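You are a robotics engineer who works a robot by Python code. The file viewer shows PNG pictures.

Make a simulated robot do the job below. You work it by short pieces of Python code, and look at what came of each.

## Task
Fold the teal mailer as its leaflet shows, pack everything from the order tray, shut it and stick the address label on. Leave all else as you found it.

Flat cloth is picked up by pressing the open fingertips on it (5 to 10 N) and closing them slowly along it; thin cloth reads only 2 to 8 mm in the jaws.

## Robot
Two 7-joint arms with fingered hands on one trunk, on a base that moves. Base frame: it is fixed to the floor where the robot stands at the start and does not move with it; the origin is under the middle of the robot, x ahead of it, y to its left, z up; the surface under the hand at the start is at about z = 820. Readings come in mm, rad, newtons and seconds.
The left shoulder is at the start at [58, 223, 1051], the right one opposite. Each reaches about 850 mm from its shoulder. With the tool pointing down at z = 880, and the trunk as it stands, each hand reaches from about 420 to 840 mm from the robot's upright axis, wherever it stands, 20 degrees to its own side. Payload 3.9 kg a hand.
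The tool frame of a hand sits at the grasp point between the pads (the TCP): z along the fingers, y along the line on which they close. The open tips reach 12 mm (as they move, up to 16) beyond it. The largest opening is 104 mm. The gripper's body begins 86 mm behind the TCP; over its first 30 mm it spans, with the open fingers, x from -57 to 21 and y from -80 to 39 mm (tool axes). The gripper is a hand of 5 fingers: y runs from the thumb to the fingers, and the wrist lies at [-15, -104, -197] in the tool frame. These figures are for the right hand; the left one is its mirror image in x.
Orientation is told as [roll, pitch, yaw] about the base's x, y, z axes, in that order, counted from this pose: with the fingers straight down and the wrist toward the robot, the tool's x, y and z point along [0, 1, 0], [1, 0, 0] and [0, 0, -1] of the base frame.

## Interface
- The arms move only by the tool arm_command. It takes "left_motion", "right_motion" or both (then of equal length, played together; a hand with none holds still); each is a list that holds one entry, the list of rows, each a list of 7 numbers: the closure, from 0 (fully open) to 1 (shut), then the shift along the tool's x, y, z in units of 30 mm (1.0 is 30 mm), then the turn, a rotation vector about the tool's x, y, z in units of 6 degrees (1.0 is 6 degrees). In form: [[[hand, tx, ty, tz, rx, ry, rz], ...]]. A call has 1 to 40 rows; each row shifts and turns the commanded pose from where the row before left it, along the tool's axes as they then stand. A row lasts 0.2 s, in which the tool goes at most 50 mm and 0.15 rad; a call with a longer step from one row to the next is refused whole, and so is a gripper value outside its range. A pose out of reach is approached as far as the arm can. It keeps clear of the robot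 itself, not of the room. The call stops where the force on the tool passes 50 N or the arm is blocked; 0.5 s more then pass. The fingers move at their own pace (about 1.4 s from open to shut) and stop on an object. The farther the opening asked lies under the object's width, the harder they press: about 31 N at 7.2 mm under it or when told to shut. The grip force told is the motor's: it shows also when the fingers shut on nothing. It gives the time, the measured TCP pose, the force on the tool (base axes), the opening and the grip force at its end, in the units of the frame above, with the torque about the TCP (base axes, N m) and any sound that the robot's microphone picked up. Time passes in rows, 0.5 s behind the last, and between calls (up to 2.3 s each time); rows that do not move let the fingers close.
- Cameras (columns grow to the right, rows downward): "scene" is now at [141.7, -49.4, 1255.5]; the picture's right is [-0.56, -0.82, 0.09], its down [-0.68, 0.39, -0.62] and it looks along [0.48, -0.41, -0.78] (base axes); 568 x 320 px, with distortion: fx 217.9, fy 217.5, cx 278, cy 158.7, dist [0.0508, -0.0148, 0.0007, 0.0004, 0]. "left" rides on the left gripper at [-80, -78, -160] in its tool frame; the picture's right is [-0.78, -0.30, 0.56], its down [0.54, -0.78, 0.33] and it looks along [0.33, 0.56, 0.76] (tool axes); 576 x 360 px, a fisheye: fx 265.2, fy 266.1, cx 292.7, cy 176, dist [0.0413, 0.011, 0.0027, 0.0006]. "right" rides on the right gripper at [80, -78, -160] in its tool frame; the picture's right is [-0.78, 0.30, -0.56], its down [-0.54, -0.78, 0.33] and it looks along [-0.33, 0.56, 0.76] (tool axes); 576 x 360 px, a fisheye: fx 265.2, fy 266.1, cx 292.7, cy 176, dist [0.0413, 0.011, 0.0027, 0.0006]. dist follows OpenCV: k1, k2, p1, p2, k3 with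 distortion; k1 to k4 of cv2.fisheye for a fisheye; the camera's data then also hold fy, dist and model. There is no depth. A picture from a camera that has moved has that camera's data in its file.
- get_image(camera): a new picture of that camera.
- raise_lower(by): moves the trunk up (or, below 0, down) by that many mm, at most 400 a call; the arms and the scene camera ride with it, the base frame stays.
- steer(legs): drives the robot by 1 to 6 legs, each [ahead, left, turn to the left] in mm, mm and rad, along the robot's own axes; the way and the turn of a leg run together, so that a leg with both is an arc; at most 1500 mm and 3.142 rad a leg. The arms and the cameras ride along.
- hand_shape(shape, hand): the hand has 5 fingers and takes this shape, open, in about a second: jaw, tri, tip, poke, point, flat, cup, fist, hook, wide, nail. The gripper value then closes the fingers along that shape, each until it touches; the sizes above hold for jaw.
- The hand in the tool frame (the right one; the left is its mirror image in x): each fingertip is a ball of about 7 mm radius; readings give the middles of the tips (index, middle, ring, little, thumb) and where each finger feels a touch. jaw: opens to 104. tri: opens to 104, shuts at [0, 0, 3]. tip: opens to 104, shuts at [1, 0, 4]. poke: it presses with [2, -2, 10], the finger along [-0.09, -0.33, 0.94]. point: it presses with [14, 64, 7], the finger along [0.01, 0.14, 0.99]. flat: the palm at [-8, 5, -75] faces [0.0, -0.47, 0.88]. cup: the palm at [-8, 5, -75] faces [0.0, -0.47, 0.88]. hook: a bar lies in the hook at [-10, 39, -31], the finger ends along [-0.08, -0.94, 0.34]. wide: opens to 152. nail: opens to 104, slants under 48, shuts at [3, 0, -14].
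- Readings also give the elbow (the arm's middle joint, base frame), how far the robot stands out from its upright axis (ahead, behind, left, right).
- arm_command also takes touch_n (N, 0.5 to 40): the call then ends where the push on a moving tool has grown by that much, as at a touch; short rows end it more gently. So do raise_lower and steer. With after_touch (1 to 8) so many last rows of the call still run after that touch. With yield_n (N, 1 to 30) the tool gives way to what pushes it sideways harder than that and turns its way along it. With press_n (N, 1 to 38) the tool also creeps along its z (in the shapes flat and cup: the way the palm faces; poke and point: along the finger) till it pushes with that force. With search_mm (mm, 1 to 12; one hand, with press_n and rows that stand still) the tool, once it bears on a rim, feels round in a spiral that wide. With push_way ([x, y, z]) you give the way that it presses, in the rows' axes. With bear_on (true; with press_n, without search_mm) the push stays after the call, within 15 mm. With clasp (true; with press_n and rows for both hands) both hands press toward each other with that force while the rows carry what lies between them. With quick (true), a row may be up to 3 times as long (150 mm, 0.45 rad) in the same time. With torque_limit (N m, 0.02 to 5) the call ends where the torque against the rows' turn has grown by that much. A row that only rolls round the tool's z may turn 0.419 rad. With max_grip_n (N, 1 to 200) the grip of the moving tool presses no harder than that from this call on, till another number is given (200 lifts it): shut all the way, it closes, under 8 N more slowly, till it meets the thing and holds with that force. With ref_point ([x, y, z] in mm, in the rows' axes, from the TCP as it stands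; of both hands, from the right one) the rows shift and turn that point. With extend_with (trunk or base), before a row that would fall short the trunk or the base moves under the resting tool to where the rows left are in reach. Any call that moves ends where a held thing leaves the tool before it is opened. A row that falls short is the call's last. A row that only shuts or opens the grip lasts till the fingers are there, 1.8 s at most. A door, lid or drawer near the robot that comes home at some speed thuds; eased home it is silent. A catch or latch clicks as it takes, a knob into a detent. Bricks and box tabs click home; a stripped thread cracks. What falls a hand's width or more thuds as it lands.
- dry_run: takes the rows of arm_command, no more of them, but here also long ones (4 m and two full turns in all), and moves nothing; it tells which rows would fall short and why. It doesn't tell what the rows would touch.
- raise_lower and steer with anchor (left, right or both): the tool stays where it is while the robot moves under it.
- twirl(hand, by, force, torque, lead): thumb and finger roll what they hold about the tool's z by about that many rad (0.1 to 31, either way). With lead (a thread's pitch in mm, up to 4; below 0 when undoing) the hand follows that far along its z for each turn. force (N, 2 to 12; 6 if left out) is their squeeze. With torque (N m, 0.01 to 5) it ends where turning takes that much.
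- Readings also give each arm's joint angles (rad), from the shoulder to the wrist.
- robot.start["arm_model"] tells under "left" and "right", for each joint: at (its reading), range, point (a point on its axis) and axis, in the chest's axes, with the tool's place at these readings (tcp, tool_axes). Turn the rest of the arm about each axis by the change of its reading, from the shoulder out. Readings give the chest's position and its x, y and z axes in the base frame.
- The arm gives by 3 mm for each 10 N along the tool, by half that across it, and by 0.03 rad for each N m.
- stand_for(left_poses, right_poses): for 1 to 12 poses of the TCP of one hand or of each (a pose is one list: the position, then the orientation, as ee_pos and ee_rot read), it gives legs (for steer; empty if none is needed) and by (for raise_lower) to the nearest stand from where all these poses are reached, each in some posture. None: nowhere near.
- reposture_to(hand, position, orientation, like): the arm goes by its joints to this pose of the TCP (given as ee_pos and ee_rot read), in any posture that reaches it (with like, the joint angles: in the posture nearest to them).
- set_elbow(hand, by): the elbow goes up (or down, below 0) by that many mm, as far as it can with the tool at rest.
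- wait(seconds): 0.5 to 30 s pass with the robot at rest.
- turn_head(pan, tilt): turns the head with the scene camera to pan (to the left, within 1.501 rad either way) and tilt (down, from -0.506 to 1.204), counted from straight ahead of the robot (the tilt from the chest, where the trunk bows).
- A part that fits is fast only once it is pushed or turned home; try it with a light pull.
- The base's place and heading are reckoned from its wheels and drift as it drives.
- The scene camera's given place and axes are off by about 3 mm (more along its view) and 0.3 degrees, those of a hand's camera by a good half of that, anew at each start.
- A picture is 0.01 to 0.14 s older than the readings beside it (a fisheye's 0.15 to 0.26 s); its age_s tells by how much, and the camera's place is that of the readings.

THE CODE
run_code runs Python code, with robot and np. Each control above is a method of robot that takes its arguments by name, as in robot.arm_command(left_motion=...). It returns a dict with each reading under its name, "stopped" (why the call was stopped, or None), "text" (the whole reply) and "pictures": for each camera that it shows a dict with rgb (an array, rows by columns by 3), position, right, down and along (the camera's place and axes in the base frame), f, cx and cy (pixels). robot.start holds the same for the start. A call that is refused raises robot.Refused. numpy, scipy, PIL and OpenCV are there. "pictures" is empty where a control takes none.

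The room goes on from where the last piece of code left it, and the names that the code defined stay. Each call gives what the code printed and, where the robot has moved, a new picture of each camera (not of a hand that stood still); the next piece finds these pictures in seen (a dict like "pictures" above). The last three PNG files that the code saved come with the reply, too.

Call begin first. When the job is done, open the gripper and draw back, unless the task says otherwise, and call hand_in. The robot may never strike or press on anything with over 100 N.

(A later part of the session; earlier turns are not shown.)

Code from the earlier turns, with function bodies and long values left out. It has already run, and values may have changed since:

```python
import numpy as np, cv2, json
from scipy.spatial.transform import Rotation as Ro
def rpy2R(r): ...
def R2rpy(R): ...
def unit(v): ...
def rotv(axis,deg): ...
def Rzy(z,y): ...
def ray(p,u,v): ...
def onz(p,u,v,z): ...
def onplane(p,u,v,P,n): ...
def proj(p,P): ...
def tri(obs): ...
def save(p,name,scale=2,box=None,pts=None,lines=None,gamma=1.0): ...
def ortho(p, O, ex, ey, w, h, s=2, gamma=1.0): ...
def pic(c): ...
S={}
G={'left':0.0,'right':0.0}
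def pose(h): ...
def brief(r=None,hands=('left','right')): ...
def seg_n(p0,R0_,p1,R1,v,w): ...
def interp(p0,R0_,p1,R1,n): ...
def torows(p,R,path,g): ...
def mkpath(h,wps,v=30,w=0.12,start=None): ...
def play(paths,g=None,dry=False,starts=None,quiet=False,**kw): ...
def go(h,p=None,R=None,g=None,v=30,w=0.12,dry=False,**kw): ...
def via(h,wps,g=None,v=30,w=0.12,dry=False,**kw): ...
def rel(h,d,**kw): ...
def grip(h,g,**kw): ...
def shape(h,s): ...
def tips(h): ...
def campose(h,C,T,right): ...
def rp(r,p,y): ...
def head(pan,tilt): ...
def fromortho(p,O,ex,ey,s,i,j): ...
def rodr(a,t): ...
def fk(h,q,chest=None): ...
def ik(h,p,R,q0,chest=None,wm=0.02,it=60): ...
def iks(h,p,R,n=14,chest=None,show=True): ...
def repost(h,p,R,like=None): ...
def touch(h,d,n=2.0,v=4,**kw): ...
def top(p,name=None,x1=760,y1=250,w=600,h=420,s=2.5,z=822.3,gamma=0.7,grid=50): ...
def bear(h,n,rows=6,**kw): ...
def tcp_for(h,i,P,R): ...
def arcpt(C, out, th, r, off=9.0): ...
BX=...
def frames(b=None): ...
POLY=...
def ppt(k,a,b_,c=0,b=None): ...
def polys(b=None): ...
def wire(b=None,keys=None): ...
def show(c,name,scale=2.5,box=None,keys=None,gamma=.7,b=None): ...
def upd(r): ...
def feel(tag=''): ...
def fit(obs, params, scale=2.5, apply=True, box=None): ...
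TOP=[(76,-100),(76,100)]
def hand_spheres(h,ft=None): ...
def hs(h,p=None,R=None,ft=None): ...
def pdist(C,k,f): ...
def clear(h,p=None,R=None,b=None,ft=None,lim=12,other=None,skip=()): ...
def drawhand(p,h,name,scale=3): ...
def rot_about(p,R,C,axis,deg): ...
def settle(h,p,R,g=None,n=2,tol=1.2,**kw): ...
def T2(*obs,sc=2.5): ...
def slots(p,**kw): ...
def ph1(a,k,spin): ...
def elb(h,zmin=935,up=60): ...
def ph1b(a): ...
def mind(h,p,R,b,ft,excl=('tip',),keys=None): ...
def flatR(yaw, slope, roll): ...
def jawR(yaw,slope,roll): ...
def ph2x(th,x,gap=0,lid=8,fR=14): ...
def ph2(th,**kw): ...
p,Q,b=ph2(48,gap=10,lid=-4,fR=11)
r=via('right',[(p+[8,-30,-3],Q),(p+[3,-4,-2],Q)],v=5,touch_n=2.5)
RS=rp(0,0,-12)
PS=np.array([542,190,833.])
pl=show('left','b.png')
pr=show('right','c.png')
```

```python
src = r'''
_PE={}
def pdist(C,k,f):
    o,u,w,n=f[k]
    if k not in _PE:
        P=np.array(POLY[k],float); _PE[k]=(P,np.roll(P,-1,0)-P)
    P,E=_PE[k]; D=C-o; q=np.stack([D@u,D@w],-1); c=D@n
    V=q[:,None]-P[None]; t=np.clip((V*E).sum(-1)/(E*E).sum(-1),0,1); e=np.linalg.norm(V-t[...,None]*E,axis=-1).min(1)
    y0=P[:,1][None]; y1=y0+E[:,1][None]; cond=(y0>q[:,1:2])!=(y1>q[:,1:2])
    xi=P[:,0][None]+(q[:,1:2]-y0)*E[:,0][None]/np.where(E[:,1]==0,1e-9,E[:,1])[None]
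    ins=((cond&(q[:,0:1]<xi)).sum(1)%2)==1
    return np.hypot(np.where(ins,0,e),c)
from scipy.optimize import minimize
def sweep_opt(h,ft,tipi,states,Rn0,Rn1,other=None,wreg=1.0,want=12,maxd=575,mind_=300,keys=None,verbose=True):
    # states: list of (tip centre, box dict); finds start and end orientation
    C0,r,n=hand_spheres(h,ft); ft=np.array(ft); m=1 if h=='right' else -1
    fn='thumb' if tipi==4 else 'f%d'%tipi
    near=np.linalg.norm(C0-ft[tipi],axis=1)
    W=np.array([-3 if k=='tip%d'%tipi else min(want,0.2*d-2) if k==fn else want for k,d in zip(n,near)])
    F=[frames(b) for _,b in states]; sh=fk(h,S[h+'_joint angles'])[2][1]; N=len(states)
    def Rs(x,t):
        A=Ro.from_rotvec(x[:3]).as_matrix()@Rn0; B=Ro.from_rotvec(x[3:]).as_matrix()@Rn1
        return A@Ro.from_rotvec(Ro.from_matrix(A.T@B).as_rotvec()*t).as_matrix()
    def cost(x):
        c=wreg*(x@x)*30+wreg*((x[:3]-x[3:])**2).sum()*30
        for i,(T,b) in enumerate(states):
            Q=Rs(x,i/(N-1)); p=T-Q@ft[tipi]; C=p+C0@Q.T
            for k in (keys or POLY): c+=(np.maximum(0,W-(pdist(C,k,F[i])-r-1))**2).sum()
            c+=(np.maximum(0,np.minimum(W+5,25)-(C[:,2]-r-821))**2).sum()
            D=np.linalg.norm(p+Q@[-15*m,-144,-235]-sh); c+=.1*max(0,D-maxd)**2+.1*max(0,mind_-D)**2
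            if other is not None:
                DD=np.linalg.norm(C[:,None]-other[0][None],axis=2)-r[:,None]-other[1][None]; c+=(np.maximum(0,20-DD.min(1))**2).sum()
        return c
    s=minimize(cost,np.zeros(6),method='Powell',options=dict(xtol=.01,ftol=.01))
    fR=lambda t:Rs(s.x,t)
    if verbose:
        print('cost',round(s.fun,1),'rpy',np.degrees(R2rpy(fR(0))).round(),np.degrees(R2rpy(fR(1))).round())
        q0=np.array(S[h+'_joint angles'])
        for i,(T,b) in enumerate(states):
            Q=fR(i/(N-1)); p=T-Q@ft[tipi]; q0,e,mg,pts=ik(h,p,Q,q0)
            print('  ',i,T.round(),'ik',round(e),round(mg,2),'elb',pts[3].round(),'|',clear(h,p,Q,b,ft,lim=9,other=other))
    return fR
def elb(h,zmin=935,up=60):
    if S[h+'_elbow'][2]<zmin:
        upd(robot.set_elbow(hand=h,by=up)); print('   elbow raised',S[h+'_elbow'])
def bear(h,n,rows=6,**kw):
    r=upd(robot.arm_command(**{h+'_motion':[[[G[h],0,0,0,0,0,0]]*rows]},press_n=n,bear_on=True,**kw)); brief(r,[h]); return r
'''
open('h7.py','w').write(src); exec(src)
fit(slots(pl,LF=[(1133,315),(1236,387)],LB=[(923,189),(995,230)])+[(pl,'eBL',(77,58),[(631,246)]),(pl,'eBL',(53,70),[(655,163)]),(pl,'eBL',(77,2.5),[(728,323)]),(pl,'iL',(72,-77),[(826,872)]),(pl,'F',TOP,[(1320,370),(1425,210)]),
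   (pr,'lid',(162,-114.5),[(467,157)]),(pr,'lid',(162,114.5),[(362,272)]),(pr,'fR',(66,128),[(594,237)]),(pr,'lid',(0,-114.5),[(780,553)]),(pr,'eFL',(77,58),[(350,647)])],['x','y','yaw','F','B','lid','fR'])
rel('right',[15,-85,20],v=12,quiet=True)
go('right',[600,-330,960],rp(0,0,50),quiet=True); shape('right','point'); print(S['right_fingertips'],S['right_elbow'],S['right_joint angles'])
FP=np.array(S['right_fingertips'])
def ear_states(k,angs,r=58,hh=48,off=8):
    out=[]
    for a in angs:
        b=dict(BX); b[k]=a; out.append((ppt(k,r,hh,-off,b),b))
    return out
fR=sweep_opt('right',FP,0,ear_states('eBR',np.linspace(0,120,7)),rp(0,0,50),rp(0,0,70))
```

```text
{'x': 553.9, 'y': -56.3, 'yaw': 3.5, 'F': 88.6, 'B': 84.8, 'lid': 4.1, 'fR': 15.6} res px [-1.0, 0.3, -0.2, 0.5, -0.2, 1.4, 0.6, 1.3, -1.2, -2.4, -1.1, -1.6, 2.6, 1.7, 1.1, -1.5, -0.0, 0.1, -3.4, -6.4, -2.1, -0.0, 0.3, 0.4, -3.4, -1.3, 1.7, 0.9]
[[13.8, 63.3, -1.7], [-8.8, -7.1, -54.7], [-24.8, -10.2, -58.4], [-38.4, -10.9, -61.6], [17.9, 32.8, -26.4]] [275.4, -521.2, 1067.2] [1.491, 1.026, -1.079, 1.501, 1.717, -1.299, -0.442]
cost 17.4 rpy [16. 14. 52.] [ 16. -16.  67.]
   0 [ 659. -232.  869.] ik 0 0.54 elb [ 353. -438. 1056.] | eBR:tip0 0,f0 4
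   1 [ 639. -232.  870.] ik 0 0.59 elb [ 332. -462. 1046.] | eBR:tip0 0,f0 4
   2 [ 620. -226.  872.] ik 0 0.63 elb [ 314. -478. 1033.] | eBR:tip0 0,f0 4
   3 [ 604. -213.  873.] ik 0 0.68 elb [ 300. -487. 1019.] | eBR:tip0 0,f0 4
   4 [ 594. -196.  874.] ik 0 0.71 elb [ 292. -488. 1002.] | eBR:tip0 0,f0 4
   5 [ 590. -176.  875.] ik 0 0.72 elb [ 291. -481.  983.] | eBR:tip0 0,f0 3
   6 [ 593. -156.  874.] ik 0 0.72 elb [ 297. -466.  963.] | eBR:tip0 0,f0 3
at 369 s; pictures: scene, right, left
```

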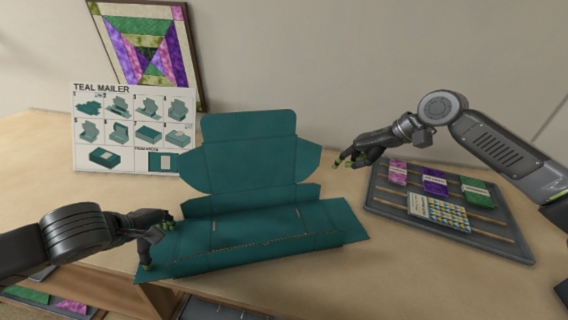

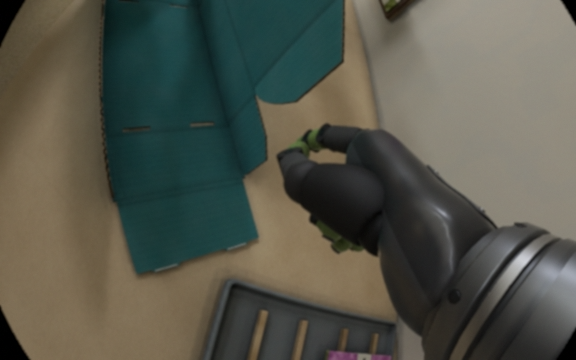

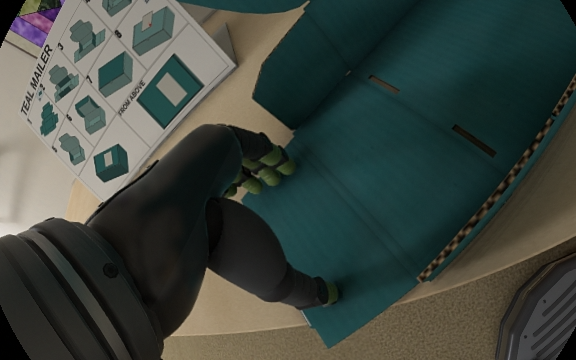

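```python
pr=show('right','a.png',scale=4.5,box=(70,0,390,290)); ps=show('scene','b.png',scale=5,box=(120,90,390,310))
```

```text
at 369 s; pictures: a.png, b.png
```

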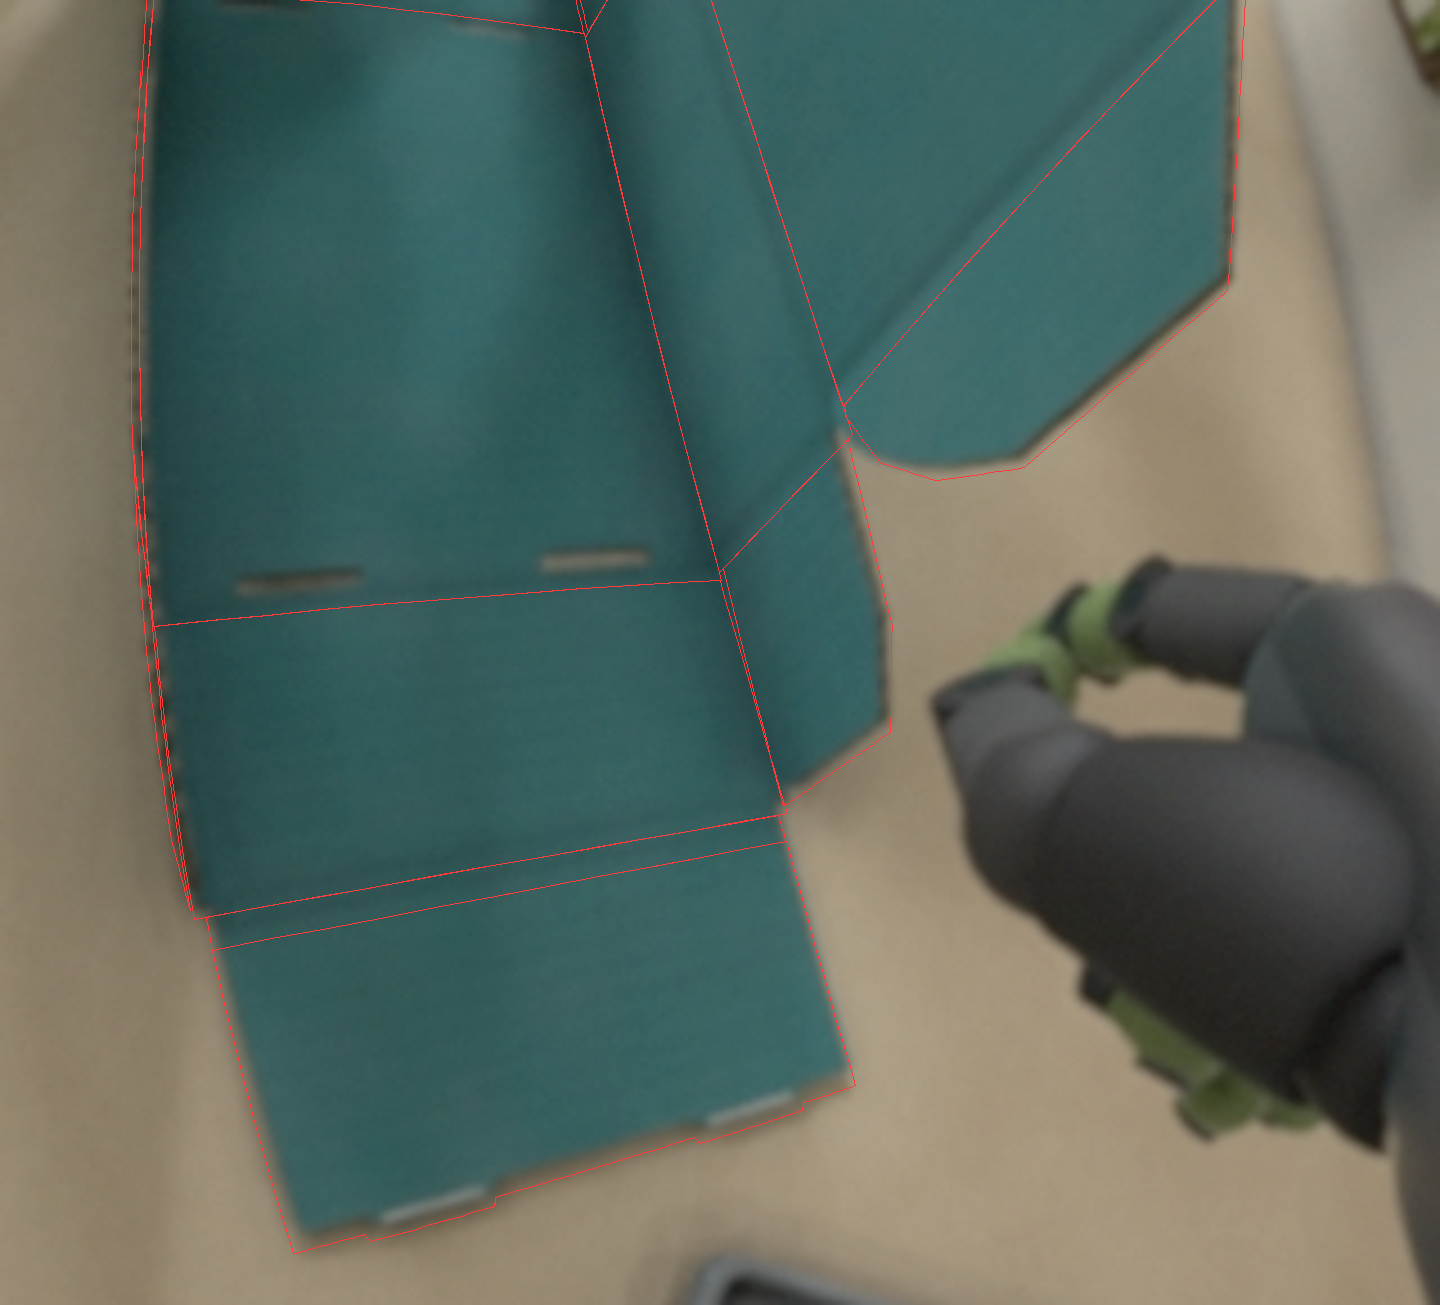

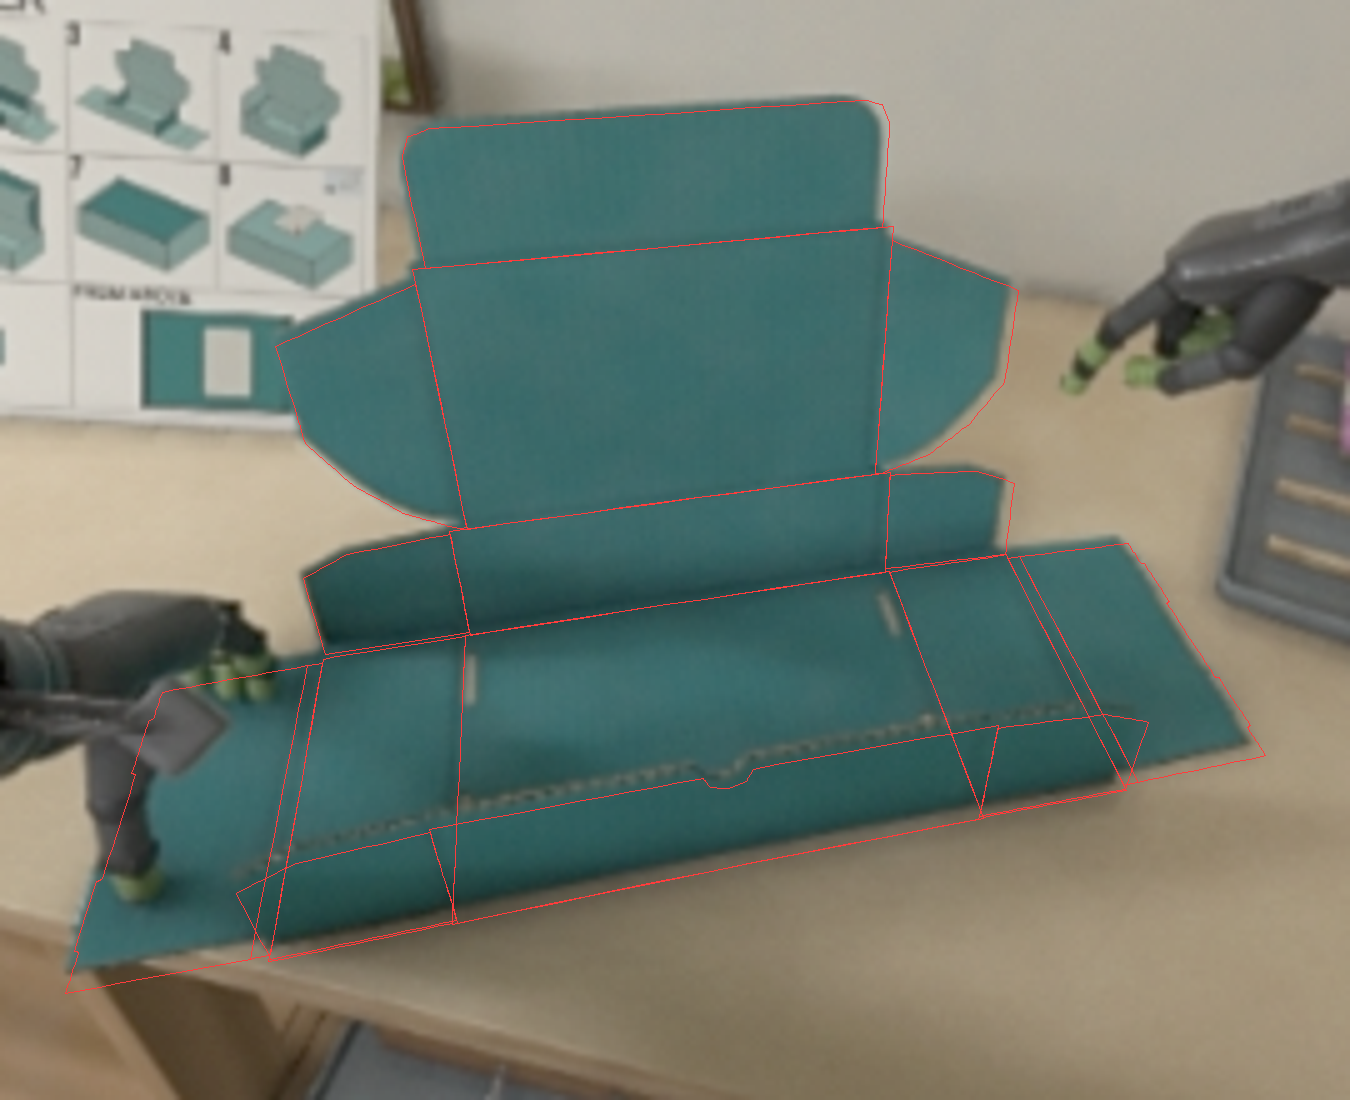

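```python
BX.update(x=555,y=-54.5,B=86.5,lid=2.5)
def earpose(k,a,fRf,amax=120,r=58,hh=48,off=8,ft=None):
    b=dict(BX); b[k]=a; Q=fRf(np.clip(a/amax,0,1)); return ppt(k,r,hh,-off,b)-Q@(FP if ft is None else ft)[0],Q
p,Q=earpose('eBR',0,fR,r=105,off=20); print(clear('right',p,Q,lim=15))
go('right',p+[0,-10,30],Q,v=15,quiet=True); settle('right',p,Q,v=10)
r=go('right',*earpose('eBR',0,fR,off=17),v=5,touch_n=2.5); feel()
if not r['stopped']:
    for a in (15,45,75,100,120):
        a0=BX['eBR']
        via('right',[earpose('eBR',x,fR) for x in np.linspace(a0,a,4)[1:]],v=6,w=0.05,quiet=True); BX['eBR']=a; feel(str(a)); elb('right')
    ps=show('scene','a.png',scale=5,box=(170,120,390,290))
    via('right',[earpose('eBR',x,fR) for x in (110,100,90,80,70,60)],v=6,w=0.05,quiet=True); feel('60')
    BX['eBR']=88
pr=show('right','b.png'); pl=show('left','c.png')
```

```text
| left_still pressing with: 20
  | left_touch: [-, [8.7, 53.1, 11.7], -, -, [-3.1, -58.1, 10.3]]
  | right joints allow a turn about the tool's z of: [2.618, -0.524]
right [637.9, -287.4, 880.3] rpy [15.5, 13.7, 52.4] F [0.1, 0.3, -0.4] w 96.0 g 0.0
 L [-2.44, 1.35, 20.07] [1, 4] R [0.15, -0.39, 0.06] []
15 L [-2.56, 1.1, 20.19] [1, 4] R [0.72, -0.06, 0.05] [0]
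45 L [-2.4, 1.94, 20.66] [1, 4] R [0.79, -1.18, -0.36] [0]
75 L [-1.37, 0.81, 19.27] [1, 4] R [0.08, -0.93, 0.6] [0]
100 L [-1.9, 1.48, 19.92] [1, 4] R [0.57, -0.6, -0.13] [0]
120 L [-1.27, 1.24, 19.8] [1, 4] R [-0.21, -0.59, 0.3] [0]
60 L [-1.07, 1.14, 19.62] [1, 4] R [0.24, 0.21, -0.01] []
at 391 s; pictures: scene, right, a.png, b.png, c.png
```

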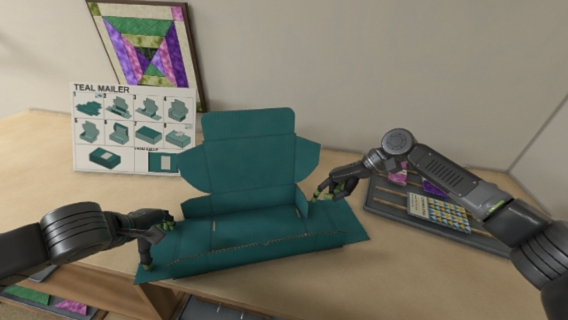

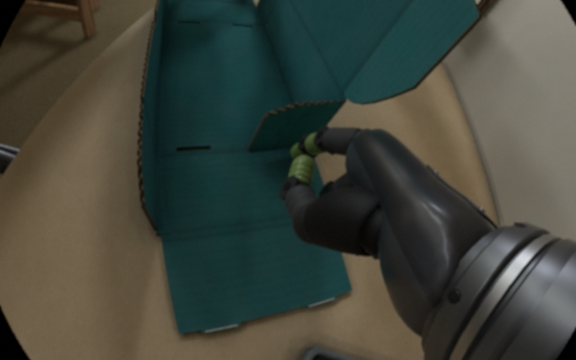

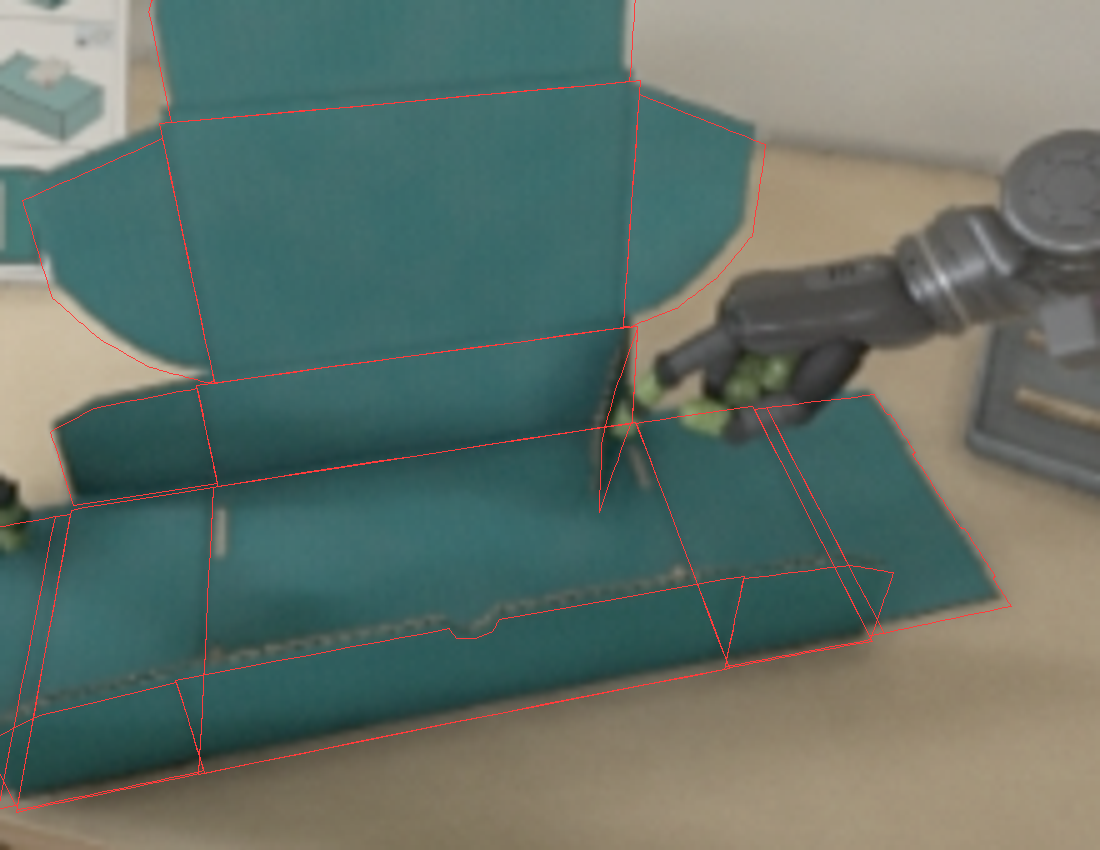

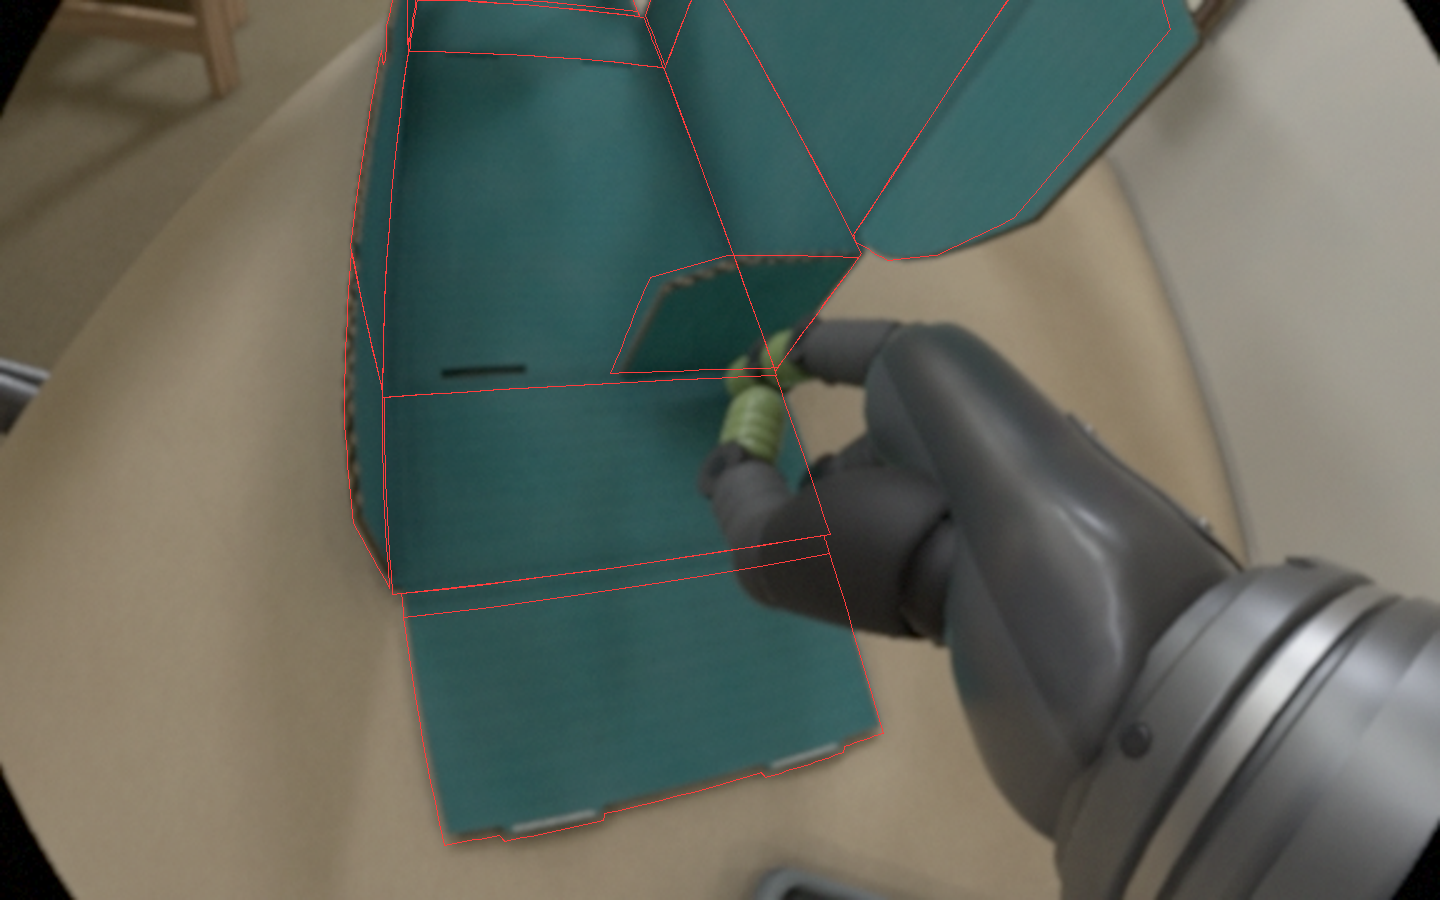

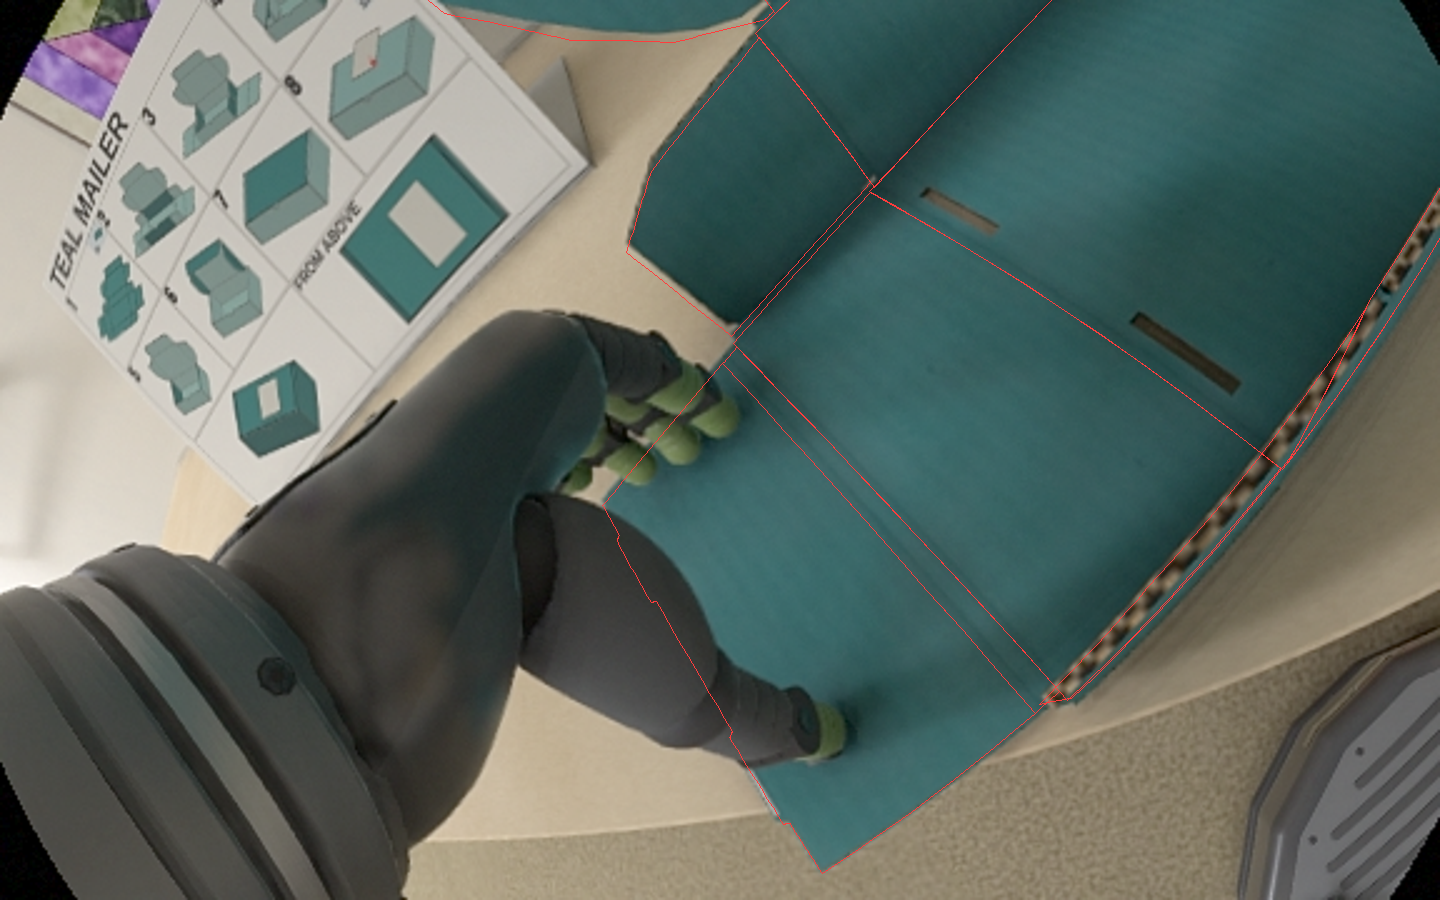

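```python
BX.update(eBR=87,fR=6,F=90,x=555.5)
fR=sweep_opt('right',FP,0,ear_states('eFR',np.linspace(0,120,7)),rp(0,-10,35),rp(0,-10,70))
p,Q=earpose('eFR',0,fR,off=25); print(p,clear('right',p,Q,lim=15))
pc,Rc=pose('right')
wps=[(pc+[0,-25,55],None),(p+[0,-10,55],Q)]
for q,Qq in mkpath('right',wps): 
    c=clear('right',q,Qq,lim=10)
    if c: print(q.round(),c)
```

```text
cost 1.5 rpy [  2. -17.  42.] [ -1. -13.  74.]
   0 [ 476. -241.  870.] ik 0 0.28 elb [ 100. -574. 1098.] | eFR:tip0 0,f0 1
   1 [ 496. -239.  870.] ik 0 0.4 elb [ 122. -572. 1074.] | eFR:tip0 0,f0 2
   2 [ 515. -230.  870.] ik 0 0.51 elb [ 147. -566. 1046.] | eFR:tip0 0,f0 3
   3 [ 529. -216.  870.] ik 0 0.6 elb [ 174. -555. 1017.] | eFR:tip0 0,f0 3
   4 [ 537. -197.  870.] ik 0 0.67 elb [ 200. -539.  993.] | eFR:tip0 0,f0 3
   5 [ 539. -177.  870.] ik 0 0.73 elb [ 223. -523.  977.] | eFR:tip0 0,f0 3
   6 [ 533. -157.  870.] ik 0 0.75 elb [ 240. -510.  968.] | eFR:tip0 0,f0 2
[ 423.71943822 -292.51613239  849.29665179]
at 391 s; pictures: none, as the robot has not moved
```

```python
def fold_ear(h,k,fRf,amax=120,ft=None):
    BX[k]=0
    for a in (15,50,85,amax):
        a0=BX[k]
        r=via(h,[earpose(k,x,fRf,ft=ft) for x in np.linspace(a0,a,5)[1:]],v=6,w=0.05,quiet=True); BX[k]=a; feel(str(a)); elb(h)
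        if r['stopped']: print(r['stopped']); return
    via(h,[earpose(k,x,fRf,ft=ft) for x in (110,100,90,80,70,62)],v=6,w=0.05,quiet=True); feel('60'); BX[k]=88
via('right',wps,v=15,quiet=True); settle('right',p,Q,v=8)
fold_ear('right','eFR',fR)
pr=show('right','b.png'); ps=show('scene','a.png',scale=5,box=(170,120,390,290))
```

```text
15 L [-0.13, 2.08, 20.02] [1, 4] R [-0.37, 0.14, 0.14] [0]
50 L [-0.22, 1.19, 20.54] [1, 4] R [-1.0, -0.91, -0.98] [0]
85 L [-1.06, 1.44, 19.74] [1, 4] R [0.19, -0.87, 0.27] [0]
120 L [-1.0, 1.37, 20.19] [1, 4] R [0.71, -0.72, 0.3] [0]
60 L [-0.82, 1.54, 19.68] [1, 4] R [0.04, -0.15, 0.03] []
at 412 s; pictures: scene, right, b.png, a.png
```

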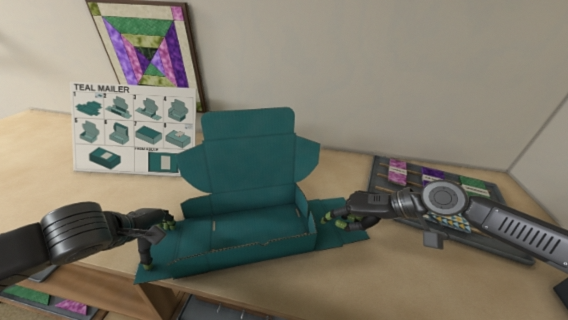

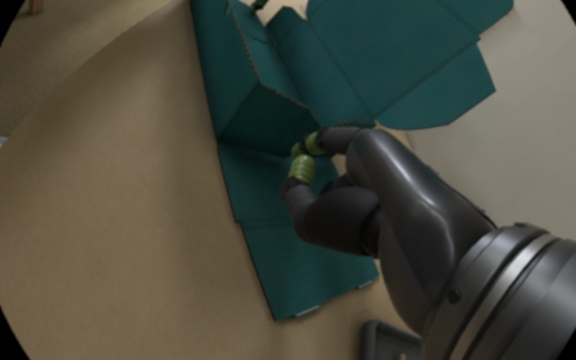

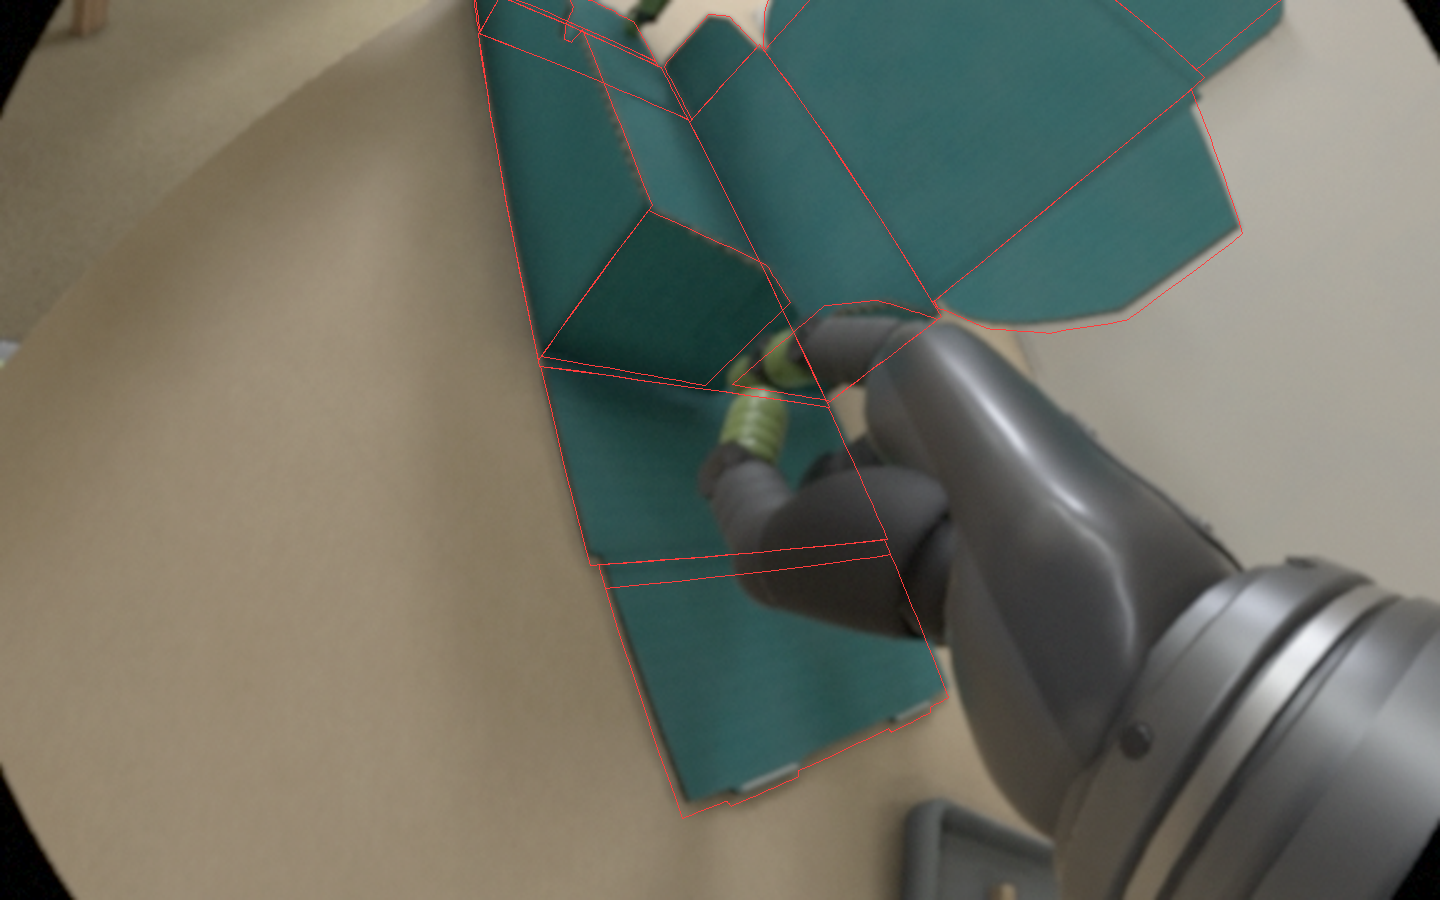

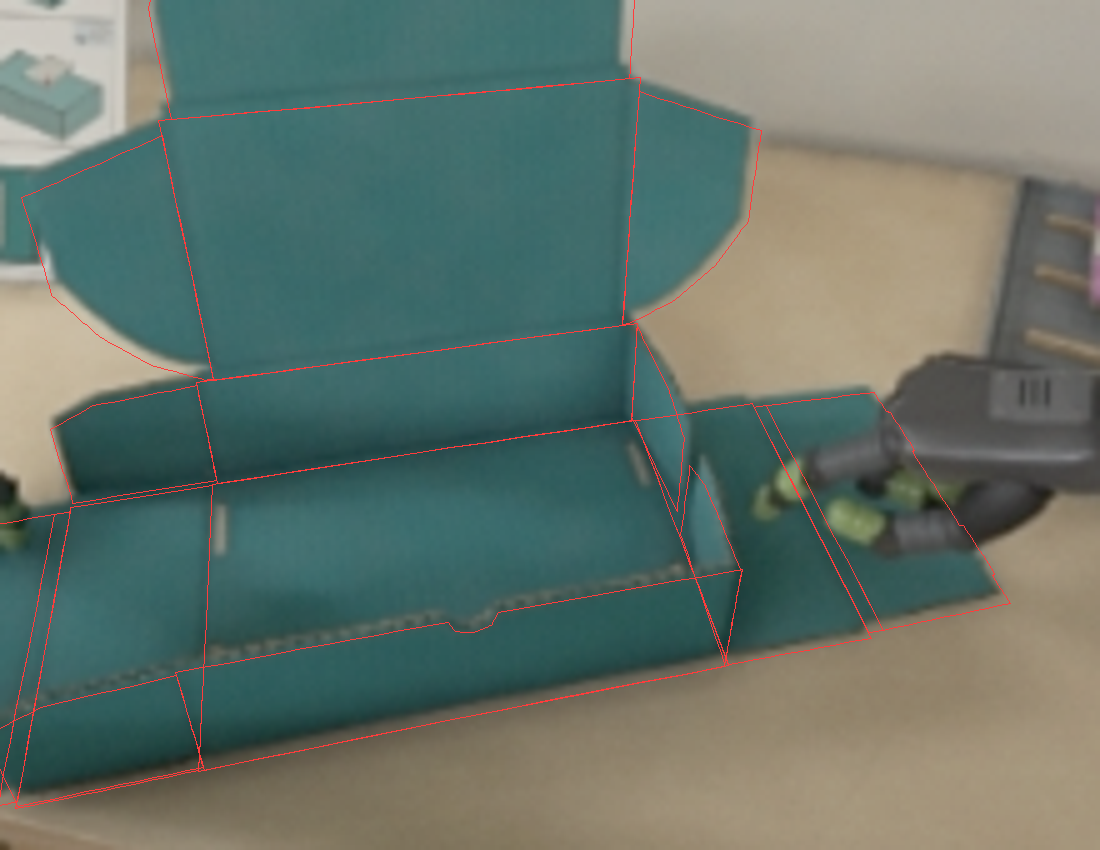

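```python
BX.update(eFR=84,eBR=84)
go('right',[560,-285,920],rp(0,0,20),v=20,quiet=True); shape('right','jaw')
go('right',[568,-280,848],rp(0,0,20),g=0.15,v=20,quiet=True); print(clear('right',lim=15),S['right_elbow'])
touch('right',[0,0,-25],n=4,v=3,quiet=True); bear('right',18)
rel('left',[0,0,30],v=8,quiet=True)
go('left',[540,220,950],rp(0,0,-45),v=20,quiet=True); shape('left','point'); FPL=np.array(S['left_fingertips']); print(FPL.tolist())
fLB=sweep_opt('left',FPL,0,ear_states('eBL',np.linspace(0,120,7)),rp(0,0,-45),rp(0,0,-65))
pl=show('left','a.png')
```

```text
SR:tip0 13 | tR:tip0 13 | iR:tip1 12,tip4 13,tip0 14 | table:tip1 14 [250.7, -531.1, 1030.2]
  | left_mean force: [1.01, -0.22, 18.92]
  | left_still pressing with: 20
  | left_touch: [-, [9.2, 54.5, 11.8], -, -, [-2.6, -57.7, 10.6]]
  | right_mean force: [-0.85, -0.51, 14.72]
  | right_still pressing with: 18
  | right_touch: [-, [-9.2, 50.4, 11.5], -, -, [1.7, -56.8, 9.7]]
  | right joints allow a turn about the tool's z of: [2.618, -3.142]
right [570.9, -279.1, 833.2] rpy [-0.3, -1.1, 19.7] F [-1.9, -0.6, 17.8] w 89.2 g 0.0
[[-14.1, 64.9, -1.0], [10.6, -7.1, -54.9], [25.8, -10.7, -59.0], [37.8, -9.6, -60.9], [-18.0, 32.7, -27.4]]
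cost 2.1 rpy [ -6.   5. -42.] [ -2.  -5. -60.]
   0 [638. 132. 869.] ik 0 0.91 elb [ 308.  442. 1054.] | eBL:tip0 0,f0 1
   1 [618. 130. 870.] ik 0 0.86 elb [ 294.  452. 1046.] | eBL:tip0 0,f0 1
   2 [599. 122. 871.] ik 0 0.79 elb [ 285.  458. 1039.] | eBL:tip0 0,f0 1
   3 [585. 107. 872.] ik 0 0.74 elb [ 281.  459. 1033.] | eBL:tip0 0,f0 1
   4 [577.  88. 873.] ik 0 0.71 elb [ 284.  455. 1026.] | eBL:tip0 0,f0 1
   5 [575.  68. 873.] ik 0 0.72 elb [ 292.  447. 1019.] | eBL:tip0 0,f0 1
   6 [581.  49. 873.] ik 0 0.75 elb [ 304.  434. 1011.] | eBL:tip0 0,f0 1
at 425 s; pictures: scene, right, left, a.png
```

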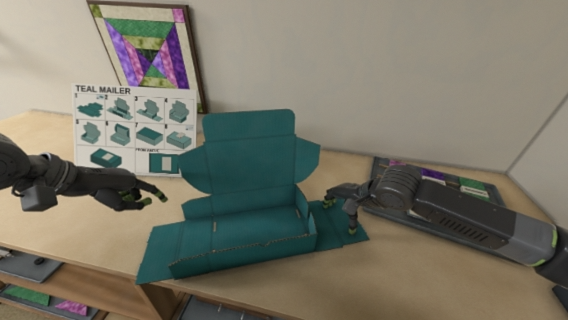

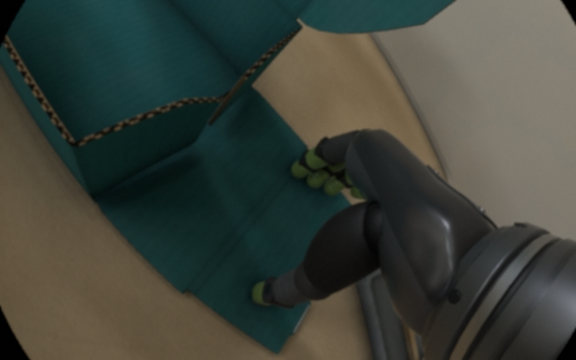

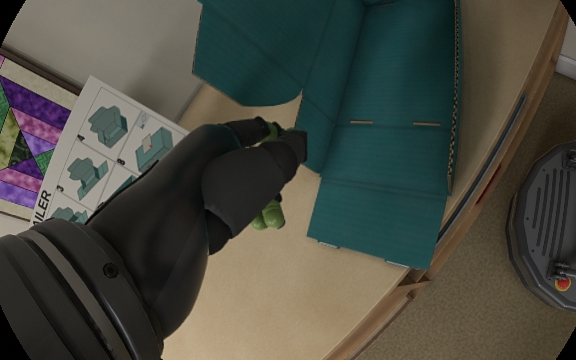

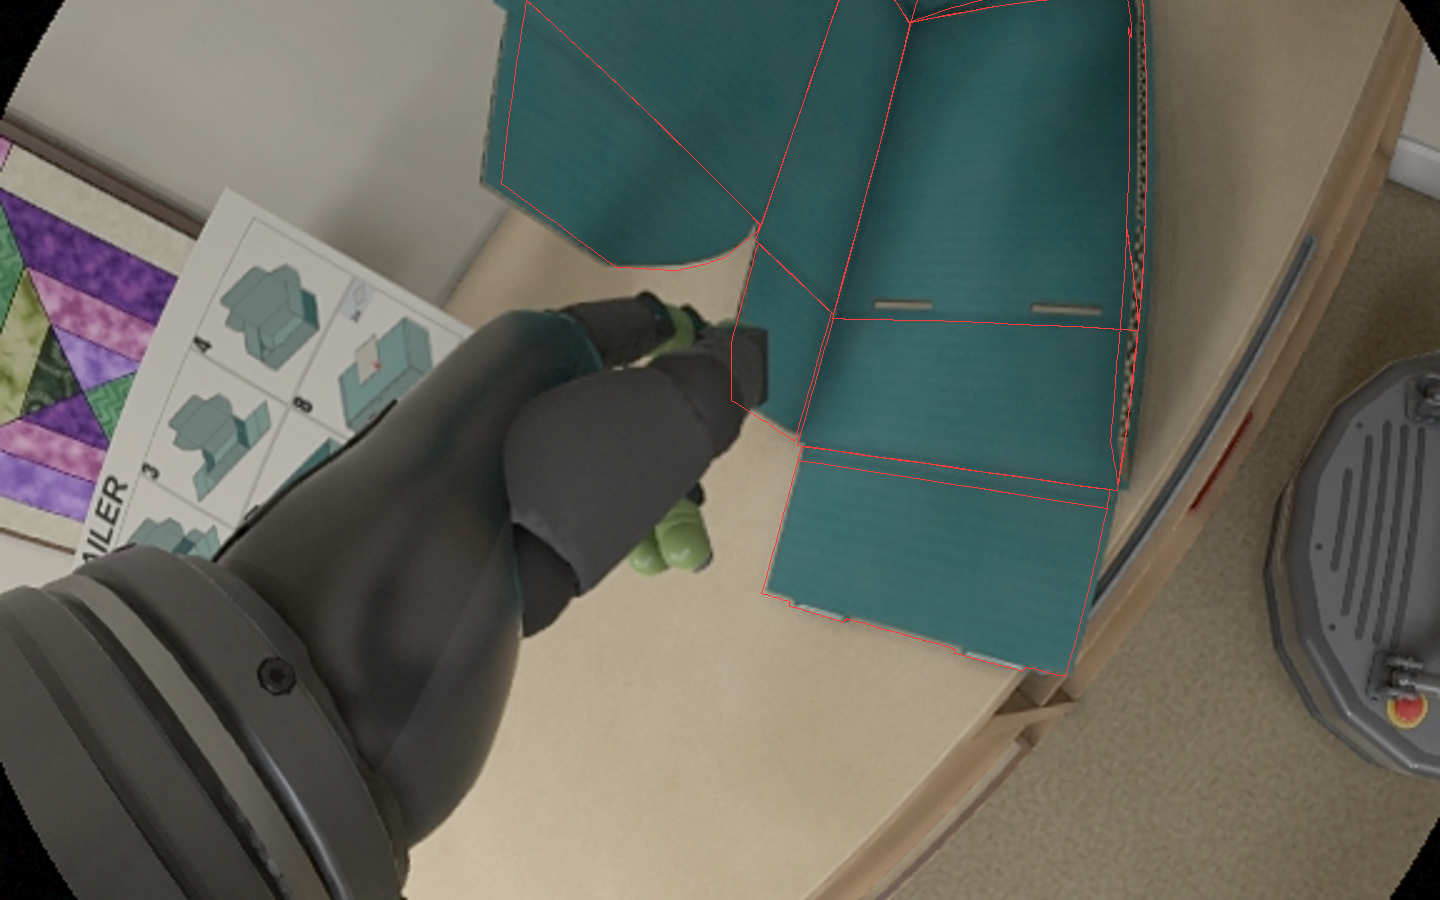

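```python
BX.update(lid=0)
p,Q=earpose('eBL',0,fLB,r=105,off=20,ft=FPL); print(clear('left',p,Q,lim=15))
go('left',p+[0,10,30],Q,v=15,quiet=True); settle('left',p,Q,v=10)
r=go('left',*earpose('eBL',0,fLB,off=17,ft=FPL),v=5,touch_n=2.5,quiet=True); feel()
if not r['stopped']: fold_ear('left','eBL',fLB,ft=FPL)
fLF=sweep_opt('left',FPL,0,ear_states('eFL',np.linspace(0,120,7)),rp(0,-5,-45),rp(0,-10,-70))
p,Q=earpose('eFL',0,fLF,off=25,ft=FPL); print(p,clear('left',p,Q,lim=15))
pc,Rc=pose('left')
wps=[(pc+[0,25,55],None),(p+[0,10,55],Q),(p,Q)]
for q,Qq in mkpath('left',wps): 
    c=clear('left',q,Qq,lim=10)
    if c: print(q.round(),c)
pr=show('right','b.png'); ps=show('scene','a.png',scale=5,box=(110,130,330,300))
```

```text
L [0.1, -0.06, -0.14] [] R [-4.18, -1.17, 18.39] [1, 4]
15 L [0.58, 0.53, 0.06] [0] R [-3.62, -1.51, 18.41] [1, 4]
50 L [0.82, 0.41, 0.18] [0] R [-3.14, -1.12, 18.38] [1, 4]
85 L [0.71, 1.03, -0.09] [0] R [-3.26, -2.1, 18.35] [1, 4]
120 L [-0.27, 1.37, 0.54] [0] R [-2.9, -2.08, 18.72] [1, 4]
60 L [0.29, -0.21, 0.0] [] R [-2.49, -1.57, 17.93] [1, 4]
cost 5.3 rpy [  1. -18. -58.] [  3. -16. -77.]
   0 [454. 121. 870.] ik 0 0.26 elb [ 141.  524. 1068.] | eFL:tip0 0,f0 0
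   1 [475. 122. 870.] ik 0 0.37 elb [ 160.  519. 1054.] | eFL:tip0 0,f0 2
   2 [494. 115. 870.] ik 0 0.46 elb [ 182.  510. 1034.] | eFL:tip0 0,f0 3
   3 [510. 102. 870.] ik 0 0.55 elb [ 206.  497. 1013.] | eFL:tip0 0,f0 4
   4 [520.  85. 870.] ik 0 0.61 elb [227. 481. 994.] | eFL:tip0 0,f0 4
   5 [524.  65. 870.] ik 0 0.65 elb [246. 465. 979.] | eFL:tip0 0,f0 4
   6 [521.  45. 870.] ik 0 0.67 elb [260. 451. 968.] | eFL:tip0 0,f0 3
[416.63567262 179.91014678 849.04668712]
at 445 s; pictures: scene, left, b.png, a.png
```

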